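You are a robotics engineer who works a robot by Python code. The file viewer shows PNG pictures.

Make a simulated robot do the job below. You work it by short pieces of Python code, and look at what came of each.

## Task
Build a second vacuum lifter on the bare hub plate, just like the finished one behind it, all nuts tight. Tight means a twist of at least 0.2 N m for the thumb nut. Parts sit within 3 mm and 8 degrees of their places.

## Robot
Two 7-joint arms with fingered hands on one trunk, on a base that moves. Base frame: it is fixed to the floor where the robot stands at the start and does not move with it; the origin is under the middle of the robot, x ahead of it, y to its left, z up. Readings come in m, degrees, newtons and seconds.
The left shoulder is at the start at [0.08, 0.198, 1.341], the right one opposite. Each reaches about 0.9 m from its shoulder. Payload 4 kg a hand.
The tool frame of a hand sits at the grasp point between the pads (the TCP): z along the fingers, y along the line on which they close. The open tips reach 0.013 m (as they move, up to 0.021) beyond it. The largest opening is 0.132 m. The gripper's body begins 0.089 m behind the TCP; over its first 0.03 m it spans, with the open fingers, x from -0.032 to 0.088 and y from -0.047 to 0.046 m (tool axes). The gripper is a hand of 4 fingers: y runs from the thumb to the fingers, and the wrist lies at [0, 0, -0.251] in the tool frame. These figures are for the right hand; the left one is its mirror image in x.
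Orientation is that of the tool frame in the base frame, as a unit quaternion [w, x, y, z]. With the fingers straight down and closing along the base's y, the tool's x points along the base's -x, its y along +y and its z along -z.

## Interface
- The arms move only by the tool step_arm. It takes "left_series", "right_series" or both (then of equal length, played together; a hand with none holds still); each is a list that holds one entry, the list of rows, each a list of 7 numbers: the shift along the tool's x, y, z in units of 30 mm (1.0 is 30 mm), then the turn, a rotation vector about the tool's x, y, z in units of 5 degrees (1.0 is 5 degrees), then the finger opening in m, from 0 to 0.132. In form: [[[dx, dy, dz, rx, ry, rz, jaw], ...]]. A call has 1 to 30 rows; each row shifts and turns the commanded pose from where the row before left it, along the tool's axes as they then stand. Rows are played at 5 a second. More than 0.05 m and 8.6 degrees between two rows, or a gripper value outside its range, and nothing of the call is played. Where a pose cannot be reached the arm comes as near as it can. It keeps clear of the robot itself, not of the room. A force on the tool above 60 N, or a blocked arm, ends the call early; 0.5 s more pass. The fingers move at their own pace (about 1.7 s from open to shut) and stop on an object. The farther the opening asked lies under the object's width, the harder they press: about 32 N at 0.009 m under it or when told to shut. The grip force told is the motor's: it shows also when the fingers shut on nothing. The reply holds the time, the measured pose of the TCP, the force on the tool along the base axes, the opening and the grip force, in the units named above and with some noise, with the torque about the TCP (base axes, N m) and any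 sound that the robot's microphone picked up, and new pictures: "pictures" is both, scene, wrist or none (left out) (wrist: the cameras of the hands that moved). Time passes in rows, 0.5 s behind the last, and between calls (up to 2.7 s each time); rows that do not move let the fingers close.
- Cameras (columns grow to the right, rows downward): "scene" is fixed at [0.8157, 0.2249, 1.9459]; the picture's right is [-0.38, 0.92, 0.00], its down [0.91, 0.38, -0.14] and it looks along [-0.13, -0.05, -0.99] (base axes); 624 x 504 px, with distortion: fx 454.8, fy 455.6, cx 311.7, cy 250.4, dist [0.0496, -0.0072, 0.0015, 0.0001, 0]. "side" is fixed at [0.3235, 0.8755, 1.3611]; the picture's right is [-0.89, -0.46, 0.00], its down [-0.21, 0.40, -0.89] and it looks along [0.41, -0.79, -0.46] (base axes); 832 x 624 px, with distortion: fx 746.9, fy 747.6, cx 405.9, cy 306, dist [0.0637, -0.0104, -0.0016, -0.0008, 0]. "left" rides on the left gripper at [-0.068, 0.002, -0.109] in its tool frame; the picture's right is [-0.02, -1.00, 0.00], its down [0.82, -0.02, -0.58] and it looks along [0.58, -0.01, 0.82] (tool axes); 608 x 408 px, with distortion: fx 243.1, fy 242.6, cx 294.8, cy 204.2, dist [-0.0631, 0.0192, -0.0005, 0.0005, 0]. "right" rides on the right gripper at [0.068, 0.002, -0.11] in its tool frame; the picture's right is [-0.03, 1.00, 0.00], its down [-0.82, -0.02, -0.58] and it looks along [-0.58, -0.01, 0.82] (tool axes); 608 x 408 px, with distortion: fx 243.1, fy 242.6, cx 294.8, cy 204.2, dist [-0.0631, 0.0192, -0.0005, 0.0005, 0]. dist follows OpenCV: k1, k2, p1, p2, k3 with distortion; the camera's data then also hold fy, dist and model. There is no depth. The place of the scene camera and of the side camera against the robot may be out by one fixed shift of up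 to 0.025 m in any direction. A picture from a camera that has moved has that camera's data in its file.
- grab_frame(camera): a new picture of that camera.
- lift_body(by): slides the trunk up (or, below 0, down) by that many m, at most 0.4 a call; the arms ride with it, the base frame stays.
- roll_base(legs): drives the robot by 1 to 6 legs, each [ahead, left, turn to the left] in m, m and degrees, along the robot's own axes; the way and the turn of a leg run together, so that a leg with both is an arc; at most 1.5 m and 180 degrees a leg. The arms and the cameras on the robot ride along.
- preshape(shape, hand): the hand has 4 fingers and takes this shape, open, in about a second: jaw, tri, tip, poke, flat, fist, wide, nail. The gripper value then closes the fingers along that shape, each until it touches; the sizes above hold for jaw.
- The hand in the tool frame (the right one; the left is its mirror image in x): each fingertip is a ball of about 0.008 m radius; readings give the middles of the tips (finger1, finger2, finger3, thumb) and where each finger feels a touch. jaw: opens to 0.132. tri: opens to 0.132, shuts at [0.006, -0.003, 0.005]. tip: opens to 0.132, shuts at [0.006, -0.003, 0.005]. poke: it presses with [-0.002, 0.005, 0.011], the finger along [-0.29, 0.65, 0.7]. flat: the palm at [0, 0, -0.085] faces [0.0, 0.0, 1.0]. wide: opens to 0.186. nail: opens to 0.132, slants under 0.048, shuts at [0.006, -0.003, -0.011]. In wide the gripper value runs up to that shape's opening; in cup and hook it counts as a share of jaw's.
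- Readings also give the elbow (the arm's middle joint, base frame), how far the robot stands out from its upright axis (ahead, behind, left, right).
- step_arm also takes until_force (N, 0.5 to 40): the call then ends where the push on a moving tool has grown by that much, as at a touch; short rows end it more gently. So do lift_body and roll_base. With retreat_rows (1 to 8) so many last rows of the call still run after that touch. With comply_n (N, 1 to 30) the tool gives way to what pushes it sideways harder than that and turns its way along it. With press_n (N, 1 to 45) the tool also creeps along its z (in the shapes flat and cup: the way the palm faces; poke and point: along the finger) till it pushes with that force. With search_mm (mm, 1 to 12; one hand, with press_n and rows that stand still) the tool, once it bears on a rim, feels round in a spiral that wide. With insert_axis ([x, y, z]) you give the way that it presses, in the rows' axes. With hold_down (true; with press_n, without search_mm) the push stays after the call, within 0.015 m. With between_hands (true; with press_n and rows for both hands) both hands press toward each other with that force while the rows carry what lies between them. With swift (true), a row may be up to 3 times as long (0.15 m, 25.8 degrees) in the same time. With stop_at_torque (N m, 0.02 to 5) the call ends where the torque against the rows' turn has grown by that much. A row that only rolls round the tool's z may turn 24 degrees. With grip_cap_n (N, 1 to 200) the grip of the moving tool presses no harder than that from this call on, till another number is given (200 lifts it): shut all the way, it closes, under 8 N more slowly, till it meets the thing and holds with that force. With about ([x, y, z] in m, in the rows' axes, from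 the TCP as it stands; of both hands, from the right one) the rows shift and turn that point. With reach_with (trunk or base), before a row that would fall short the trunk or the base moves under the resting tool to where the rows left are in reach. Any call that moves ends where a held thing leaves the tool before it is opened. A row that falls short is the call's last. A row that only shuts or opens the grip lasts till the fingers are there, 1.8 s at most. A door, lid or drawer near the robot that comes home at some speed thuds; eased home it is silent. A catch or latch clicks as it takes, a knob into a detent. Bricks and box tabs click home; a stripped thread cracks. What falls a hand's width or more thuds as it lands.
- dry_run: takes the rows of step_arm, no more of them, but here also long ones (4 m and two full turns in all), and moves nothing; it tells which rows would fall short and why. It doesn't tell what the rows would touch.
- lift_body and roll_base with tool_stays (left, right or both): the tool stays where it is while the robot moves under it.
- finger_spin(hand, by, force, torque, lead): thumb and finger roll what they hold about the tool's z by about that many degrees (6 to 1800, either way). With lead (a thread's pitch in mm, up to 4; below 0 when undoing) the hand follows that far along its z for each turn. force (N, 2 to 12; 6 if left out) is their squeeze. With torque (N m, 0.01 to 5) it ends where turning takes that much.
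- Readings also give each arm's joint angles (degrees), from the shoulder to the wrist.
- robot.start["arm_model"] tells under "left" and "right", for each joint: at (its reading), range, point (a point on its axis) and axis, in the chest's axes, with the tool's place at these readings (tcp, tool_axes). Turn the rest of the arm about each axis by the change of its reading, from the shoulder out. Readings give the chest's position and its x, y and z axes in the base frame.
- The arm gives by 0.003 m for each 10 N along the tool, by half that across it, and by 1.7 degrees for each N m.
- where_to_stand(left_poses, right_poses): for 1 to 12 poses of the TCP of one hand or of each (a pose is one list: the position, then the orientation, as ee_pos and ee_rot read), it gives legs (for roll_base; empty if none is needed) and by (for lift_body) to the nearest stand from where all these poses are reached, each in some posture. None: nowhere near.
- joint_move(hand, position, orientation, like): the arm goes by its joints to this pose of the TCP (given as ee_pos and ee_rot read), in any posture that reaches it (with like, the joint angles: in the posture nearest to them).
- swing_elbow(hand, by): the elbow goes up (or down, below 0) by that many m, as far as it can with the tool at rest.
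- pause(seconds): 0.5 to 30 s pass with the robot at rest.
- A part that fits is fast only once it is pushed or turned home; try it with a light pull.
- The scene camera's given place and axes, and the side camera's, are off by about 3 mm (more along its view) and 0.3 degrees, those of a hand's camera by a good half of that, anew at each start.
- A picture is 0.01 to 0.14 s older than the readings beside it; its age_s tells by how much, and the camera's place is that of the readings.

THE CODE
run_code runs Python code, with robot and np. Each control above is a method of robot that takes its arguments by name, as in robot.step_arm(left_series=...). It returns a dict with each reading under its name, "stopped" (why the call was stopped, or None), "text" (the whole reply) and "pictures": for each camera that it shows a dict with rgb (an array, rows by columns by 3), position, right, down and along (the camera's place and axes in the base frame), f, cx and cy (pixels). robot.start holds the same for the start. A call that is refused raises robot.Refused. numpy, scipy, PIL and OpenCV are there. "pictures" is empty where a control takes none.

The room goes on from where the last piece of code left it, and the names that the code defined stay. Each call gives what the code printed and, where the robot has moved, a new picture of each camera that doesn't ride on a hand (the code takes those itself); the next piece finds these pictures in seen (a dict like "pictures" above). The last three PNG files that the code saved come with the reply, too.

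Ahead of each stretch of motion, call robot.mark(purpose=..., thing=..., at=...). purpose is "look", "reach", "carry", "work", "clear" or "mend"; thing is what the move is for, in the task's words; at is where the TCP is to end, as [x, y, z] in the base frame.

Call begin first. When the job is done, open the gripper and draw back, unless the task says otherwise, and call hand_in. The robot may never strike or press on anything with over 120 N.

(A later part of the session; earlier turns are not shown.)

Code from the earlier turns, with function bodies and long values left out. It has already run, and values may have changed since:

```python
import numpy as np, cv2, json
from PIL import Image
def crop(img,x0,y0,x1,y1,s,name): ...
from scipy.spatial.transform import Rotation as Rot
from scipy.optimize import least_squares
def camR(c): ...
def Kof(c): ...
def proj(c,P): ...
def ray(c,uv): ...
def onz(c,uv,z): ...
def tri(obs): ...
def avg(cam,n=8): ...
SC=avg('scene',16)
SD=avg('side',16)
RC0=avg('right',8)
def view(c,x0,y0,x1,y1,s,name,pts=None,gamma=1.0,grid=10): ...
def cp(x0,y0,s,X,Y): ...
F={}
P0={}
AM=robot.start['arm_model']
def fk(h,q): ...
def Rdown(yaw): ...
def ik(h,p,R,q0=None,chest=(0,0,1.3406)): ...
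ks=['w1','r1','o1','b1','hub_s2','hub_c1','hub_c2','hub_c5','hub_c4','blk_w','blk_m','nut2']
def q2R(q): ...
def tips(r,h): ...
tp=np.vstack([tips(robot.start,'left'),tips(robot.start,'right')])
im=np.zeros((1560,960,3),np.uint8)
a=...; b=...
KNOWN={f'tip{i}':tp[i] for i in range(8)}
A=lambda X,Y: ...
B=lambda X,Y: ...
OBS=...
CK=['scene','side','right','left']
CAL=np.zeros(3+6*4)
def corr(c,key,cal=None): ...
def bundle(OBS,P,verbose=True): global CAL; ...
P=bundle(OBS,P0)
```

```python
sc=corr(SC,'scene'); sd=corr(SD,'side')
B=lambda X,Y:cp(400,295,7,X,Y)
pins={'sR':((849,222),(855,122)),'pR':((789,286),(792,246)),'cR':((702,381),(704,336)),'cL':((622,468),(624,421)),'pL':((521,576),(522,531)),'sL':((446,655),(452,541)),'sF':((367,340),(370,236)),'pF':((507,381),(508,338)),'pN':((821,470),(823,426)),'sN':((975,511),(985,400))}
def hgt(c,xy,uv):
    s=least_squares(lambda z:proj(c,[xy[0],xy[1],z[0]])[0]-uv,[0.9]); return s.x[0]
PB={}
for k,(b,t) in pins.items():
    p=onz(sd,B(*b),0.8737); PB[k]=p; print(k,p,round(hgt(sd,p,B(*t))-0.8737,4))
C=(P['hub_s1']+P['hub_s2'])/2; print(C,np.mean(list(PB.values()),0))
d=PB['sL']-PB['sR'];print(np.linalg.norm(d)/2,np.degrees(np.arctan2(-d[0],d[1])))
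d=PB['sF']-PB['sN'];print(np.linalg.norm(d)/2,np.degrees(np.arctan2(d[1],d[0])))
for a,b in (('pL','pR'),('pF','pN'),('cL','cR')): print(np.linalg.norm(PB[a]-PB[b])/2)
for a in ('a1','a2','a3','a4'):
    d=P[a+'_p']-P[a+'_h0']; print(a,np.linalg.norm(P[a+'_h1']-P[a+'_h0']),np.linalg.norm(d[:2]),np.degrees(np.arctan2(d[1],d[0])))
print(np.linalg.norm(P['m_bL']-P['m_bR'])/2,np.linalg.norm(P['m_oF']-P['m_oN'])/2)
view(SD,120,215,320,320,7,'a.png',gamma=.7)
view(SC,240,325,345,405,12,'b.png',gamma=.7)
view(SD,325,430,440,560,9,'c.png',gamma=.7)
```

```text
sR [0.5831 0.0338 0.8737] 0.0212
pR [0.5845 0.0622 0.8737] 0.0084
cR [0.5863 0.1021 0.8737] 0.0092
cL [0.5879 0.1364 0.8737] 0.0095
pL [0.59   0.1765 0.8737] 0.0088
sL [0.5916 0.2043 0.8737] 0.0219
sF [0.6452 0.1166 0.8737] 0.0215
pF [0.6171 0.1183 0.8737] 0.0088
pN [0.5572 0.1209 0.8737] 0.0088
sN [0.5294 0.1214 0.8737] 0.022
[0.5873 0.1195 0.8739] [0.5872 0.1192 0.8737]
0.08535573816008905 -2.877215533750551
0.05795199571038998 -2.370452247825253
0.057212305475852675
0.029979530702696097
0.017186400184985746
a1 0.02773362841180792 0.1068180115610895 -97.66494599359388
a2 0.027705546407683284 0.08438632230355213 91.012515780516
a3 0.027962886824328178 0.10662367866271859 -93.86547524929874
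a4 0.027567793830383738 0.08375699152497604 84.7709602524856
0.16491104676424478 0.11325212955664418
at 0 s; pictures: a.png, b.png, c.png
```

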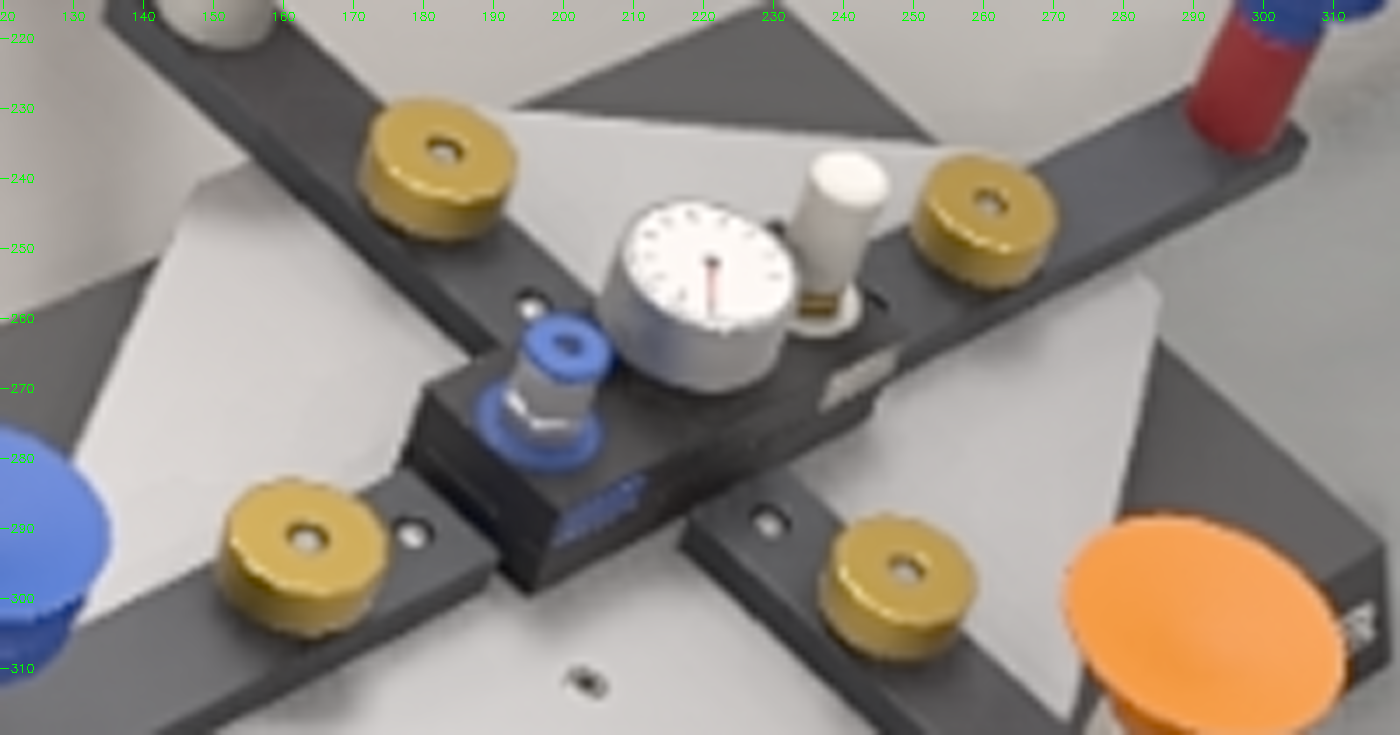

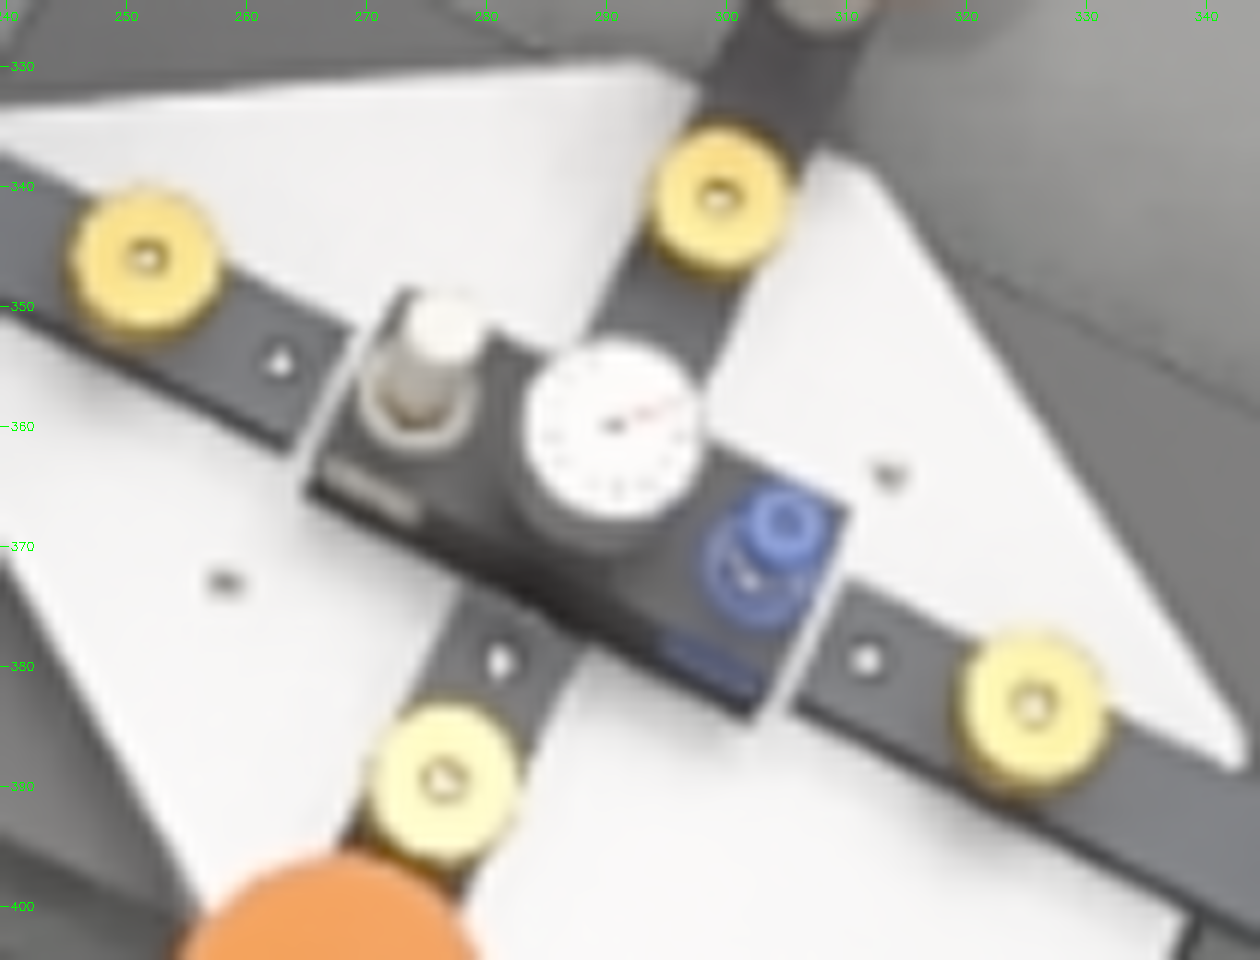

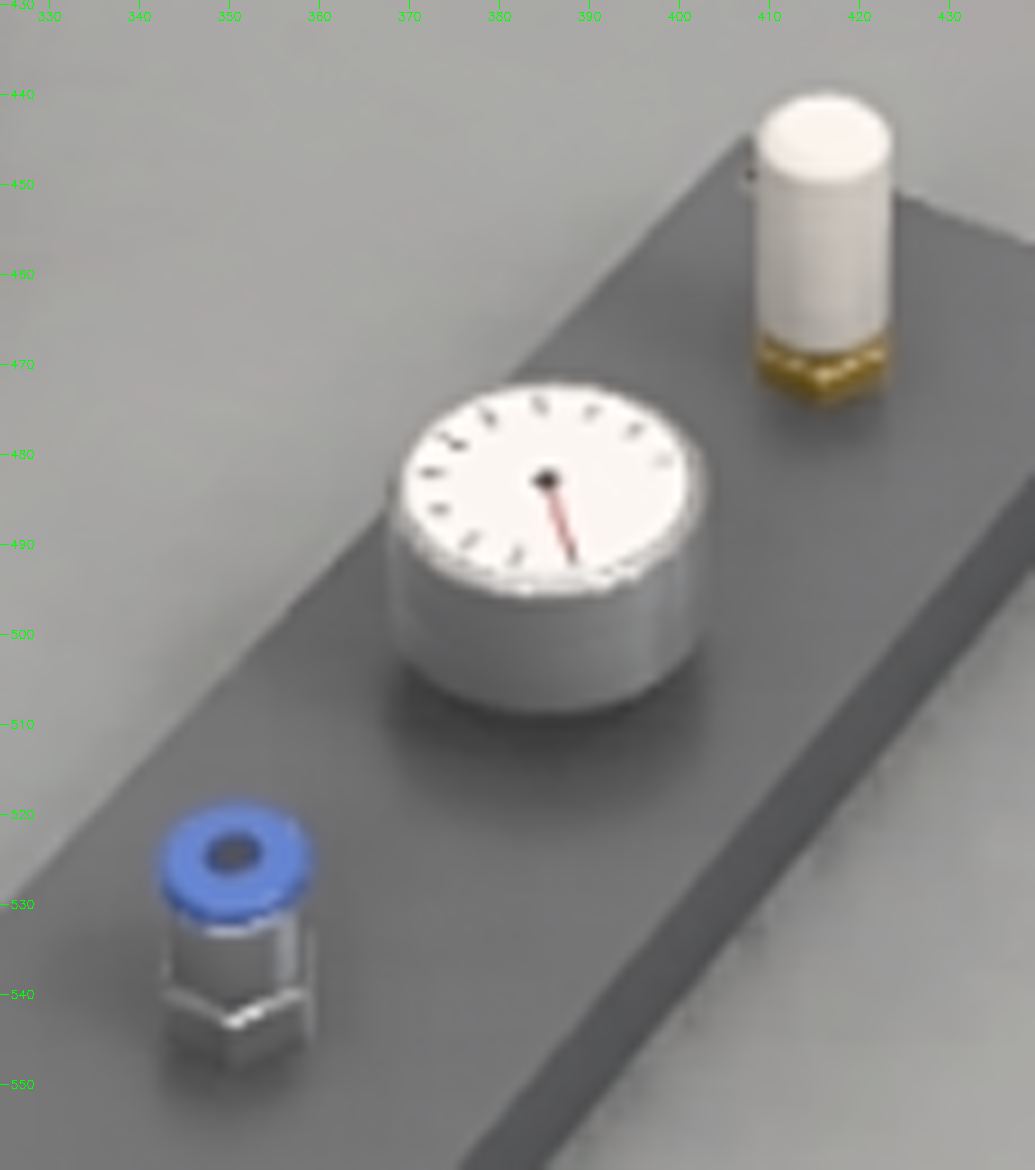

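```python
def R2q(R):
    q=Rot.from_matrix(R).as_quat(); return [q[3],q[0],q[1],q[2]]
def pose(p,yaw): return [float(v) for v in list(p)+R2q(Rdown(yaw))]
rp=[pose((0.93,-0.21,0.893),85),pose((0.93,-0.21,0.96),85),pose((0.533,-0.175,0.9),0),pose((0.533,-0.175,0.97),0),pose((0.529,-0.239,0.97),0),pose((0.522,-0.367,0.97),0),pose((0.595,0.283,0.97),0),pose((0.475,0.125,0.97),0),pose((0.88,-0.02,0.875),0)]
lp=[pose((0.724,0.395,0.88),-106),pose((0.587,0.119,0.89),-93),pose((0.587,0.119,0.97),-93),pose((0.585,0.086,0.97),-93),pose((0.685,0.5,0.875),-90),pose((0.59,0.204,0.89),-90)]
r=robot.where_to_stand(left_poses=lp,right_poses=rp); print(r['text'])
for bx in (0.26,0.28,0.30):
  for cz in (1.38,1.41):
    ch=np.array([bx,0,cz]); o=[]
    for h,ps in (('right',rp),('left',lp)):
        for p in ps:
            q0=[0,-20,60,70,130,135,0] if h=='right' else [0,-20,60,70,45,-135,0]
            q,e=ik(h,np.array(p[:3]),q2R(p[3:]),q0,ch); o.append((int(q[0]),int(q[1]),int(q[6]),round(float(e),1)))
    print(bx,cz,o)
```

```text
legs: None
by: None
0.26 1.38 [(1, 51, -26, 0.0), (1, 43, -34, 0.0), (-6, -51, 47, 0.0), (-6, -57, 31, 0.0), (12, -60, 15, 0.0), (42, -55, -11, 0.0), (-61, 28, 101, 0.0), (-67, -22, 82, 0.0), (-18, 41, 75, 0.0), (27, -5, 0, 0.0), (-17, -50, 58, 0.0), (-17, -60, 66, 0.0), (-24, -59, 73, 0.0), (41, 2, 0, 0.0), (1, -50, 43, 0.0)]
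0.26 1.41 [(1, 65, -21, 0.7), (1, 45, -31, 0.0), (-6, -50, 52, 0.0), (-6, -53, 38, 0.0), (12, -56, 21, 0.0), (42, -51, -7, 0.0), (-61, 28, 106, 0.0), (-67, -16, 87, 0.0), (-18, 46, 79, 0.0), (27, -3, -3, 0.0), (-17, -46, 55, 0.0), (-17, -56, 63, 0.0), (-24, -54, 70, 0.0), (41, 4, -3, 0.0), (1, -47, 39, 0.0)]
0.28 1.38 [(1, 39, -30, 0.0), (1, 34, -37, 0.0), (-7, -54, 49, 0.0), (-7, -59, 33, 0.0), (13, -63, 15, 0.0), (46, -58, -14, 0.0), (-63, 26, 102, 0.0), (-70, -24, 85, 0.0), (-18, 32, 73, 0.0), (28, -9, 0, 0.0), (-18, -53, 59, 0.0), (-18, -64, 68, 0.0), (-26, -63, 74, 0.0), (42, -1, 0, 0.0), (1, -54, 42, 0.0)]
0.28 1.41 [(1, 43, -26, 0.0), (1, 36, -34, 0.0), (-7, -53, 54, 0.0), (-7, -56, 40, 0.0), (13, -59, 21, 0.0), (46, -54, -10, 0.0), (-63, 26, 107, 0.0), (-70, -17, 88, 0.0), (-18, 36, 77, 0.0), (28, -8, -4, 0.0), (-18, -50, 56, 0.0), (-18, -60, 65, 0.0), (-26, -58, 71, 0.0), (42, 0, -4, 0.0), (1, -51, 38, 0.0)]
0.3 1.38 [(1, 30, -32, 0.0), (1, 27, -39, 0.0), (-8, -57, 51, 0.0), (-8, -61, 35, 0.0), (15, -65, 15, 0.0), (49, -61, -17, 0.0), (-65, 24, 102, 0.0), (-73, -25, 89, 0.0), (-19, 25, 72, 0.0), (29, -14, -1, 0.0), (-20, -57, 60, 0.0), (-20, -65, 71, 0.0), (-28, -65, 77, 0.0), (44, -5, -1, 0.0), (1, -57, 41, 0.0)]
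0.3 1.41 [(1, 33, -29, 0.0), (1, 28, -36, 0.0), (-8, -56, 57, 0.0), (-8, -58, 42, 0.0), (15, -61, 21, 0.0), (49, -56, -13, 0.0), (-65, 23, 108, 0.0), (-73, -17, 90, 0.0), (-19, 28, 76, 0.0), (29, -12, -4, 0.0), (-20, -54, 57, 0.0), (-20, -63, 66, 0.0), (-28, -62, 73, 0.0), (44, -3, -5, 0.0), (1, -54, 38, 0.0)]
at 0 s; pictures: scene, side
```

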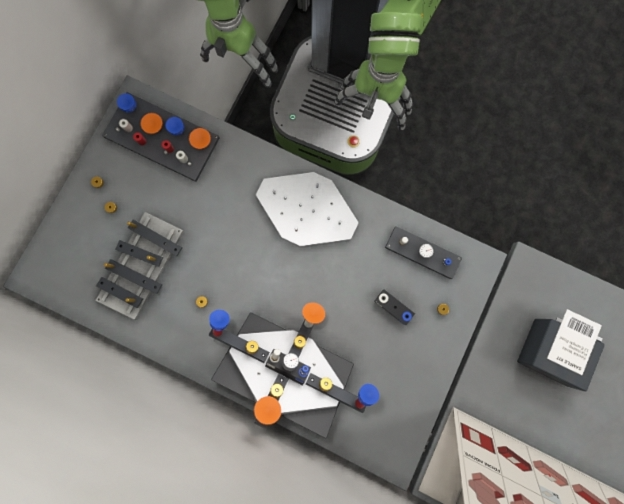

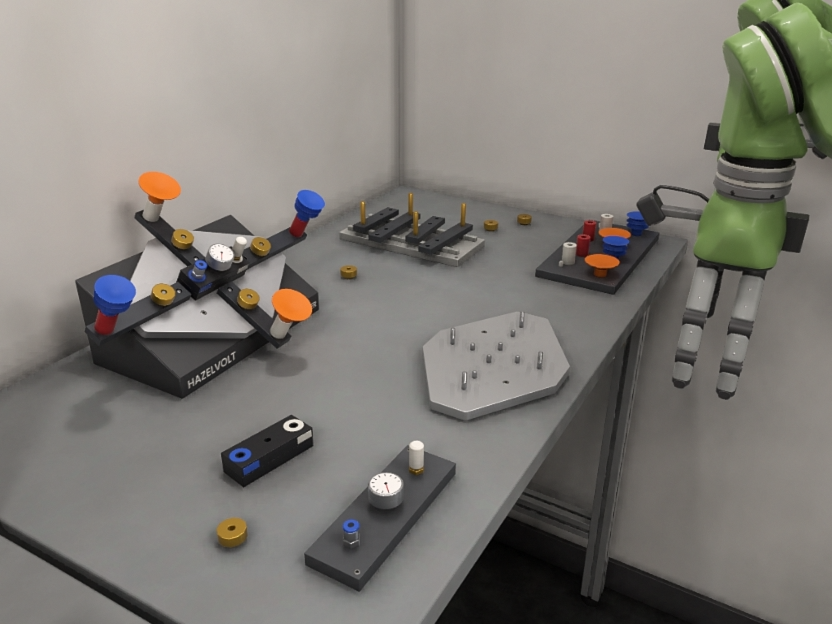

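```python
for i,p in enumerate(rp): print('R',i,p[:3],robot.where_to_stand(right_poses=[p])['text'].replace('\n',' '))
for i,p in enumerate(lp): print('L',i,p[:3],robot.where_to_stand(left_poses=[p])['text'].replace('\n',' '))
print(robot.where_to_stand(right_poses=[rp[0],rp[1],rp[7],rp[6],rp[8]])['text'])
print(robot.where_to_stand(right_poses=rp)['text'])
print(robot.where_to_stand(right_poses=rp[:2],left_poses=lp)['text'])
```

```text
R 0 [0.93, -0.21, 0.893] legs: [[0.375, 0.0, 0.0]] by: 0.0
R 1 [0.93, -0.21, 0.96] legs: [[0.375, 0.0, 0.0]] by: 0.0
R 2 [0.533, -0.175, 0.9] legs: [] by: 0.0
R 3 [0.533, -0.175, 0.97] legs: [] by: 0.0
R 4 [0.529, -0.239, 0.97] legs: [] by: 0.0
R 5 [0.522, -0.367, 0.97] legs: [] by: 0.0
R 6 [0.595, 0.283, 0.97] legs: [[0.15, 0.15, 0.0]] by: 0.0
R 7 [0.475, 0.125, 0.97] legs: [] by: -0.1
R 8 [0.88, -0.02, 0.875] legs: [[0.375, 0.0, 0.0]] by: 0.0
L 0 [0.724, 0.395, 0.88] legs: [[0.225, 0.0, 0.0]] by: 0.0
L 1 [0.587, 0.119, 0.89] legs: [[0.075, 0.0, 0.0]] by: 0.0
L 2 [0.587, 0.119, 0.97] legs: [] by: -0.1
L 3 [0.585, 0.086, 0.97] legs: [] by: -0.1
L 4 [0.685, 0.5, 0.875] legs: [[0.225, 0.075, 0.0]] by: 0.0
L 5 [0.59, 0.204, 0.89] legs: [] by: -0.1
legs: [[0.3, 0.0, 0.0], [0.0, 0.0, 30.0]]
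by: 0.0
legs: [[0.225, 0.075, 0.0], [0.0, 0.0, 30.0]]
by: 0.0
legs: [[0.375, 0.075, 0.0]]
by: 0.0
at 0 s; pictures: scene, side
```

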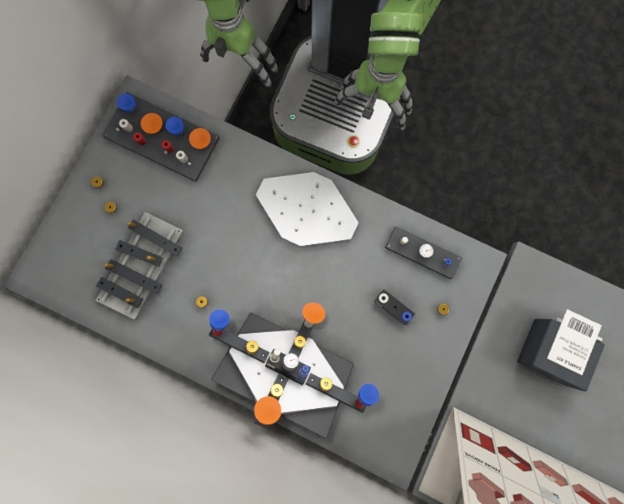

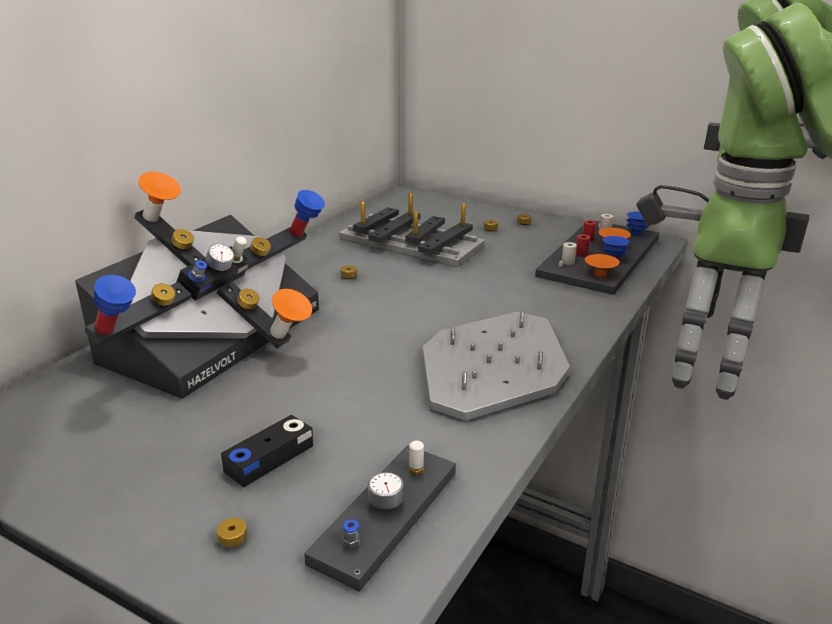

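```python
LAST={}
def show(r,hs=('left','right')):
    LAST.update({k:v for k,v in r.items() if k!='pictures'})
    print('t',r.get('t'),'stopped',r.get('stopped'))
    for h in hs:
        R=q2R(r[h+'_ee_rot']); 
        print(' ',h,np.array(r[h+'_ee_pos']),'yaw %.2f'%yawof(R),'tilt',np.round(np.degrees(R[:2,2]),2),'F',r[h+'_ft_force'],'T',r[h+'_ft_torque'],'op',r[h+'_opening'],'gf',r[h+'_grasp_force'],'q',r[h+'_joint angles'])
    std=('t:','left_ee','right_ee','left_ft','right_ft','left_op','right_op','left_gr','right_gr','left_sh','right_sh','left_fingertips','right_fingertips','left_j','right_j','left_el','right_el','trunk tr','robot x','stands','chest')
    ex=[l for l in r['text'].split('\n') if not l.startswith(std)]
    if ex: print('  >>',' | '.join(ex))
def yawof(R): return np.degrees(np.arctan2(-R[0,1],R[1,1]))
robot.mark(purpose='reach',thing='bare hub plate and the lifter parts',at=[0.646,0.199,1.046])
r=robot.lift_body(by=0.06); show(r)
r=robot.roll_base(legs=[[0.30,0.02,0]]); show(r); print(r['text'])
```

```text
t 1.2 stopped None
  left [0.3447 0.1783 1.0473] yaw -0.11 tilt [0. 0.] F [0.0, 0.4, 0.7] T [0.02, 0.02, -0.01] op 0.1317 gf 0.1 q [-4.2, -62.5, 96.2, 81.6, 65.7, -154.7, 159.9]
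  right [ 0.3662 -0.1294  1.047 ] yaw -0.00 tilt [-0.11  0.23] F [0.1, 0.4, 0.4] T [-0.03, 0.01, -0.02] op 0.1317 gf 0.2 q [-13.4, -50.7, 91.3, 77.3, 106.2, 163.5, 29.6]
t 4.0 stopped None
  left [0.6446 0.1985 1.0463] yaw -0.00 tilt [-0.11  0.  ] F [0.4, -0.5, -0.2] T [-0.05, -0.03, -0.03] op 0.1317 gf 0.1 q [-4.2, -62.5, 96.3, 81.6, 65.9, -154.8, 160.0]
  right [ 0.6642 -0.1102  1.046 ] yaw -0.00 tilt [-0.11  0.  ] F [0.6, 0.1, -0.6] T [0.01, 0.04, -0.01] op 0.1317 gf 0.1 q [-13.4, -50.5, 91.4, 77.1, 106.2, 163.5, 29.5]
t: 4.0
left_ee_pos: [0.6446, 0.1985, 1.0463]
left_ee_rot: [-0.001, 0.0, 1.0, 0.0]
left_ft_force: [0.4, -0.5, -0.2]
left_ft_torque: [-0.05, -0.03, -0.03]
left_opening: 0.1317
left_grasp_force: 0.1
left_shape: jaw
left_fingertips: [[-0.0176, 0.074, 0.0042], [0.0181, 0.0741, 0.005], [0.0184, -0.0742, 0.0049], [-0.0173, -0.0739, 0.0056]]
left_joint angles: [-4.2, -62.5, 96.3, 81.6, 65.9, -154.8, 160.0]
left_elbow: [0.3506, 0.2196, 1.203]
right_ee_pos: [0.6642, -0.1102, 1.046]
right_ee_rot: [-0.001, 0.0, 1.0, 0.0]
right_ft_force: [0.6, 0.1, -0.6]
right_ft_torque: [0.01, 0.04, -0.01]
right_opening: 0.1317
right_grasp_force: 0.1
right_shape: jaw
right_fingertips: [[0.0175, 0.0736, 0.005], [-0.0183, 0.074, 0.0054], [-0.018, -0.0742, 0.005], [0.0182, -0.0741, 0.0047]]
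right_joint angles: [-13.4, -50.5, 91.4, 77.1, 106.2, 163.5, 29.5]
right_elbow: [0.3833, -0.177, 1.1847]
trunk travel left (down, up): [-0.807, 0.033]
robot x, y, heading: [0.298, 0.0171, -0.1]
stands out: [0.442, 0.275, 0.275, 0.292]
chest position: [0.2974, 0.0195, 1.398]
chest axes: [[1.0, -0.0001, -0.0021], [0.0001, 1.0, -0.0003], [0.0021, 0.0003, 1.0]]
at 4 s; pictures: scene, side
```

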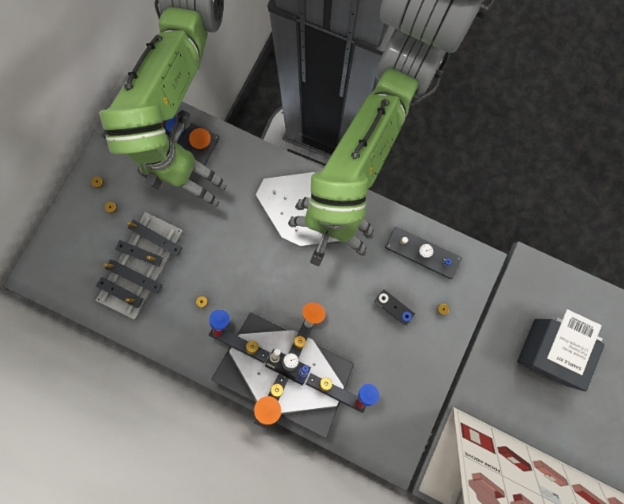

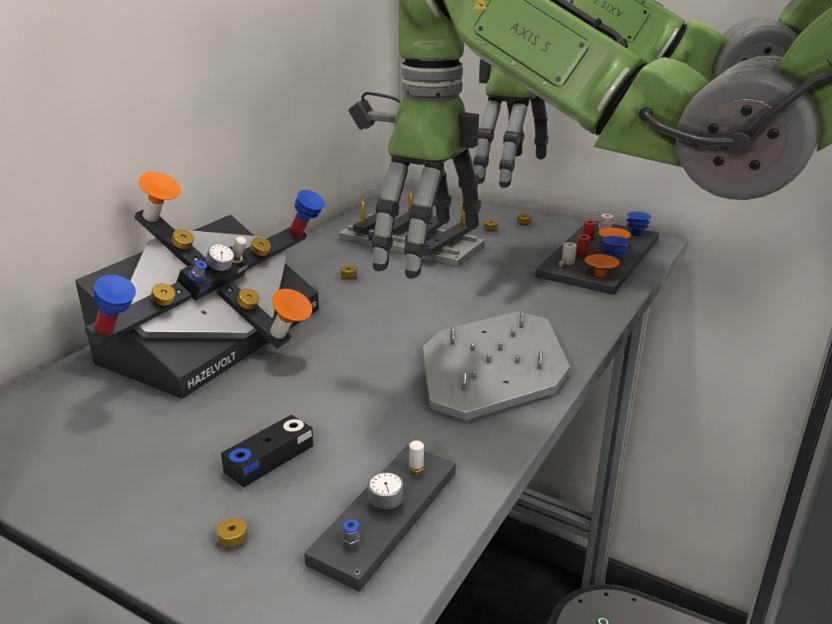

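```python
fs=[robot.grab_frame(camera='left') for _ in range(6)]
for f in fs: c=f['pictures']['left']; print(c['position'],c['along'],c['age_s'])
L1=avg('left',8); R1=avg('right',8)
HUBC=np.array([0.5872,0.1193,0.8737]); HY=-2.75
def hubpt(u,v,z=0.0):  # u along long axis (left +), v along short axis (far +)
    a=np.radians(HY); return HUBC+u*np.array([-np.sin(a),np.cos(a),0])+v*np.array([np.cos(a),np.sin(a),0])+[0,0,z]
view(L1,0,0,608,408,2,'a.png',pts=proj(corr(L1,'left'),list(P.values())),grid=50)
view(R1,0,0,608,408,2,'b.png',pts=proj(corr(R1,'right'),list(P.values())),grid=50)
```

```text
[0.7112 0.1994 1.154 ] [-0.5794 -0.0145 -0.815 ] 0.105
[0.7112 0.1994 1.154 ] [-0.5794 -0.0145 -0.815 ] 0.105
[0.7112 0.1994 1.154 ] [-0.5794 -0.0145 -0.815 ] 0.105
[0.7112 0.1994 1.154 ] [-0.5794 -0.0145 -0.815 ] 0.105
[0.7112 0.1994 1.154 ] [-0.5794 -0.0145 -0.815 ] 0.105
[0.7112 0.1994 1.154 ] [-0.5794 -0.0145 -0.815 ] 0.105
at 4 s; pictures: a.png, b.png
```

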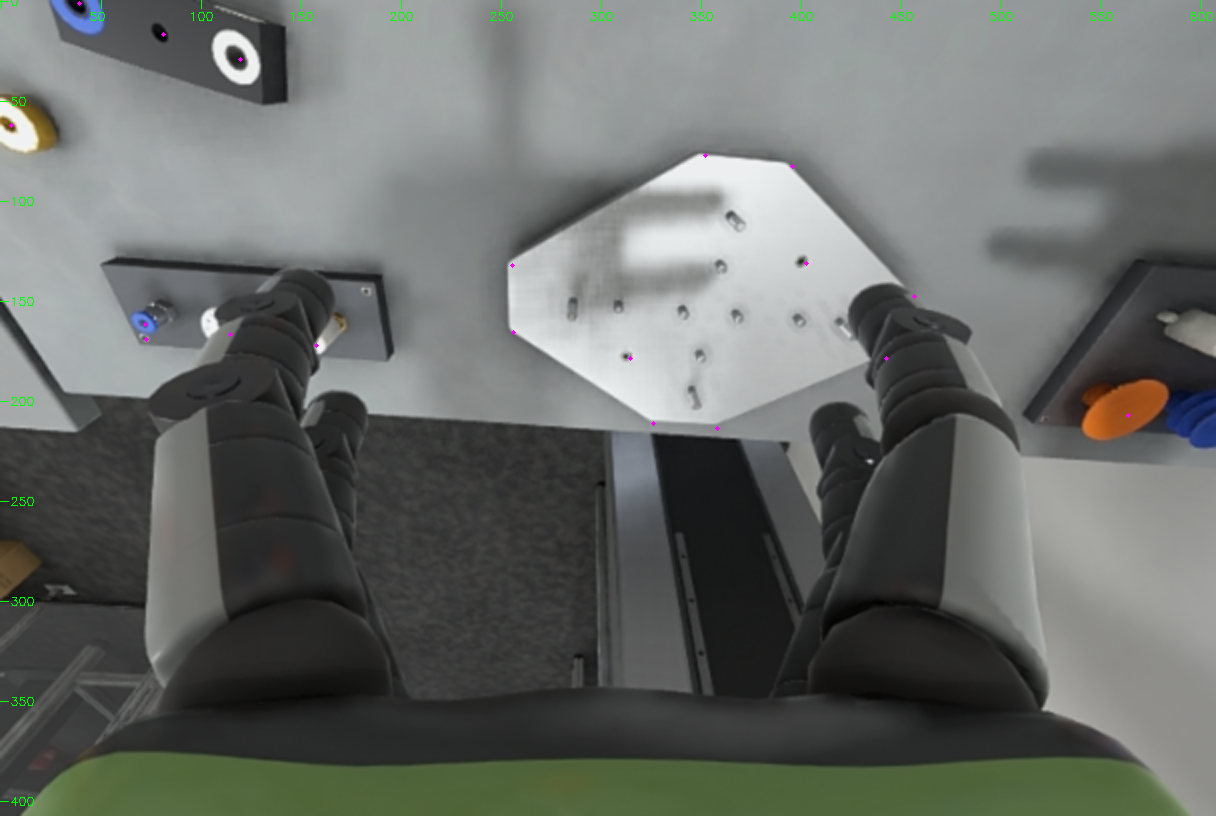

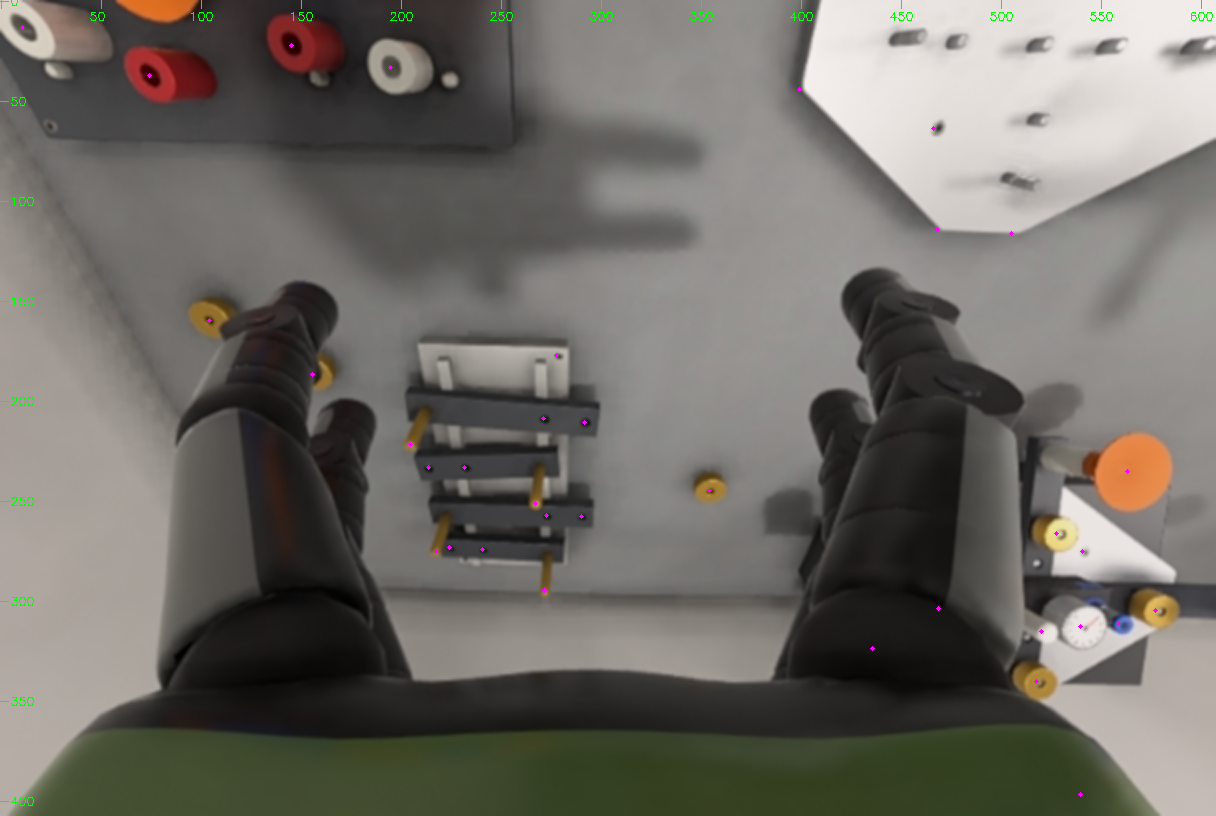

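```python
def gray(c): 
    im=c['rgbf'] if 'rgbf' in c else c['rgb'].astype(np.float32); return im.mean(2)
def circ(Pc,r,n=24): 
    a=np.linspace(0,2*np.pi,n,endpoint=False); return np.array(Pc)+r*np.c_[np.cos(a),np.sin(a),0*a]
def blob(c,key,Pw,rad=0.003,srch=4,sign=-1,ch=None):
    """centre of a dark (sign -1) round hole lying flat at Pw"""
    cc=corr(c,key); uv=proj(cc,Pw)[0]; e=0.001
    J=np.c_[proj(cc,Pw+[e,0,0])[0]-uv,proj(cc,Pw+[0,e,0])[0]-uv]/e
    S=J@J.T*rad**2*0.45+np.eye(2)*0.6; Si=np.linalg.inv(S)
    g=gray(c) if ch is None else (c['rgbf'] if 'rgbf' in c else c['rgb'].astype(np.float32))@np.array(ch,np.float32)
    H,W=g.shape; w=int(np.sqrt(np.linalg.eigvalsh(S).max())*2.6+1)
    if not(w+1<uv[0]<W-w-2 and w+1<uv[1]<H-w-2): return None,0
    def resp(p):
        x0,y0=int(round(p[0])),int(round(p[1])); xs=np.arange(max(0,x0-w-1),min(W,x0+w+2));ys=np.arange(max(0,y0-w-1),min(H,y0+w+2))
        X,Y=np.meshgrid(xs-p[0],ys-p[1]); m=Si[0,0]*X*X+2*Si[0,1]*X*Y+Si[1,1]*Y*Y
        k1=np.exp(-m);k2=np.exp(-m/2.0)
        return sign*float((g[np.ix_(ys,xs)]*(k1/k1.sum()-k2/k2.sum())).sum())
    best=max(((resp(uv+[dx,dy]),dx,dy) for dx in np.arange(-srch,srch+.1,1) for dy in np.arange(-srch,srch+.1,1)))
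    from scipy.optimize import minimize
    p0=uv+best[1:]
    s=minimize(lambda p:-resp(p),p0,method='Nelder-Mead',options=dict(xatol=.02,fatol=1e-3,initial_simplex=[p0,p0+[.5,0],p0+[0,.5]]))
    return s.x,-s.fun
def sheet(c,items,name,w=12,s=8,gamma=.7):
    tiles=[]
    for k,uv,pr in items:
        x0=int(uv[0])-w;y0=int(uv[1])-w
        t=view(c,x0,y0,x0+2*w,y0+2*w,s,None,pts=[uv],gamma=gamma,grid=0); T=np.zeros((2*w*s,2*w*s,3),np.uint8);T[:t.shape[0],:t.shape[1]]=t
        cv2.putText(T,k,(2,14),0,.5,(0,255,0),1); tiles.append(T)
    while len(tiles)%6: tiles.append(np.zeros_like(tiles[0]))
    im=np.vstack([np.hstack(tiles[i:i+6]) for i in range(0,len(tiles),6)])
    if name: Image.fromarray(im).save(name)
    return im
RAD=lambda k:0.0035 if k[0] in 'wr' and len(k)==2 else 0.004 if k in('blk_w','blk_b') else 0.002 if k.endswith('_s') or '_s' in k else 0.003
def addobs(c,key,ks,name=None,srch=3,sg=0.3,add=True):
    items=[]
    for k in ks:
        uv,q=blob(c,key,P[k],RAD(k),srch)
        if uv is None: continue
        pr=proj(corr(c,key),P[k])[0]; items.append((k,uv,pr)); print(k,np.round(uv-pr,1),round(q,1),end='; ')
        if add:
            OBS[:]=[o for o in OBS if not(o[1] is c and o[2]==k)]; OBS.append((key,c,k,uv,sg))
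    print()
    if name and items: sheet(c,items,name)
    return items
holes=[f'a{i}_h{j}' for i in (1,2,3,4) for j in (0,1)]
addobs(L1,'left',['hub_s1','hub_s2','blk_w','blk_m','nut4','fit'],'a.png')
addobs(R1,'right',holes+['rack_s','nut1','nut3','w1','r1','r2','w2','hub_s1'],'b.png')
ks=[k for k in holes if k not in('a1_h1','a3_h1')]+['rack_s','nut1','nut2','nut3','nut4','w1','r1','r2','w2','hub_s1','hub_s2','blk_w','blk_m','blk_b','gauge','fit']
i1=addobs(SC,'scene',ks,srch=1,sg=.15); i2=addobs(SD,'side',ks+['a1_h1','a3_h1'],srch=1,sg=.25)
Image.fromarray(np.vstack([sheet(SC,i1,None,w=8),sheet(SD,i2,None,w=8)])).save('c.png')
P=bundle(OBS,P)
```

```text
hub_s1 [-2.8 -1.2] 25.8; hub_s2 [-2.3 -1.2] 24.2; blk_w [-1.6 -0. ] 37.4; blk_m [-1.4  0.5] 15.1; fit [-0.9 -0.8] 12.2; 
a1_h0 [0.9 0.3] 11.5; a1_h1 [0.6 0.3] 11.4; a2_h0 [0.6 0.7] 9.3; a2_h1 [0.8 0.5] 9.7; a3_h0 [0.8 0.5] 8.8; a3_h1 [0.6 0.6] 8.6; a4_h0 [0.6 0.8] 6.7; a4_h1 [0.8 0.8] 7.0; rack_s [1.3 0.5] 17.7; nut1 [0.  0.1] 13.1; nut3 [0.8 0.2] 13.2; w1 [ 1.7 -0.7] 15.5; r1 [ 1.4 -0. ] 10.2; r2 [1.8 1.8] 11.8; hub_s1 [ 2.5 -0.5] 24.6; 
a1_h0 [ 0.1 -0. ] 9.7; a2_h0 [-0.   0.1] 9.5; a2_h1 [-0.2  0.1] 7.4; a3_h0 [-0.2 -0.1] 6.7; a4_h0 [-0. -0.] 8.0; a4_h1 [-0.  -0.2] 7.3; rack_s [-0.1  0.1] 11.6; nut1 [ 0. -0.] 12.4; nut2 [0.1 0.1] 13.3; nut3 [0.  0.1] 20.5; nut4 [0. 0.] 12.9; w1 [-0.   0.1] 24.2; r1 [ 0.  -0.1] 11.3; r2 [ 0. -0.] 10.9; w2 [0.1 0.1] 22.6; hub_s1 [ 0.3 -0.1] 19.4; hub_s2 [-0. -0.] 23.1; blk_w [-0.1  0.1] 38.8; blk_m [-0. -0.] 7.8; blk_b [-0.  0.] 18.6; gauge [0.1 0. ] 11.2; fit [0. 0.] 6.1; 
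a1_h0 [0.1 0.1] 8.8; a2_h0 [ 0.1 -0. ] 9.5; a2_h1 [0.3 0.1] 7.8; a3_h0 [0.  0.1] 8.0; a4_h0 [ 0.1 -0.1] 8.1; a4_h1 [-0.   0.1] 7.5; rack_s [-0.1  0.1] 14.5; nut1 [0.8 0.4] 5.0; nut2 [0.  0.6] 8.7; nut3 [0.1 0.4] 13.6; nut4 [0.5 0.2] 17.7; w1 [0.3 0.3] 20.4; r1 [-0.1 -0.1] 12.4; r2 [-0.4  0. ] 10.4; w2 [-0.  0.] 12.9; hub_s1 [ 0.  -0.1] 19.0; hub_s2 [0.1 0.1] 20.4; blk_w [0.2 0.1] 43.1; blk_m [0.5 0.1] 9.3; blk_b [0.6 0.2] 20.5; gauge [-0.1  0.2] 27.0; fit [-0.1  0. ] 14.4; a1_h1 [0.2 0.2] 9.0; a3_h1 [0.1 0. ] 8.4; 
shift [-0.005   0.0007 -0.0141]
scene [1.0943 0.3705 3.4662] [ 0.1618 -0.03    0.0819]
side [ 0.4176 -1.0228  2.4861] [ 0.053  -0.003   0.1964]
right [-0.8669  1.5776 -0.744 ] [ 0.0975 -0.0281  0.0359]
left [ 1.2577  1.2632 -0.9945] [ 0.0323 -0.03   -0.0464]
outliers [('scene', 'r2', array([-0.0799,  0.3378]))]
at 4 s; pictures: a.png, b.png, c.png
```

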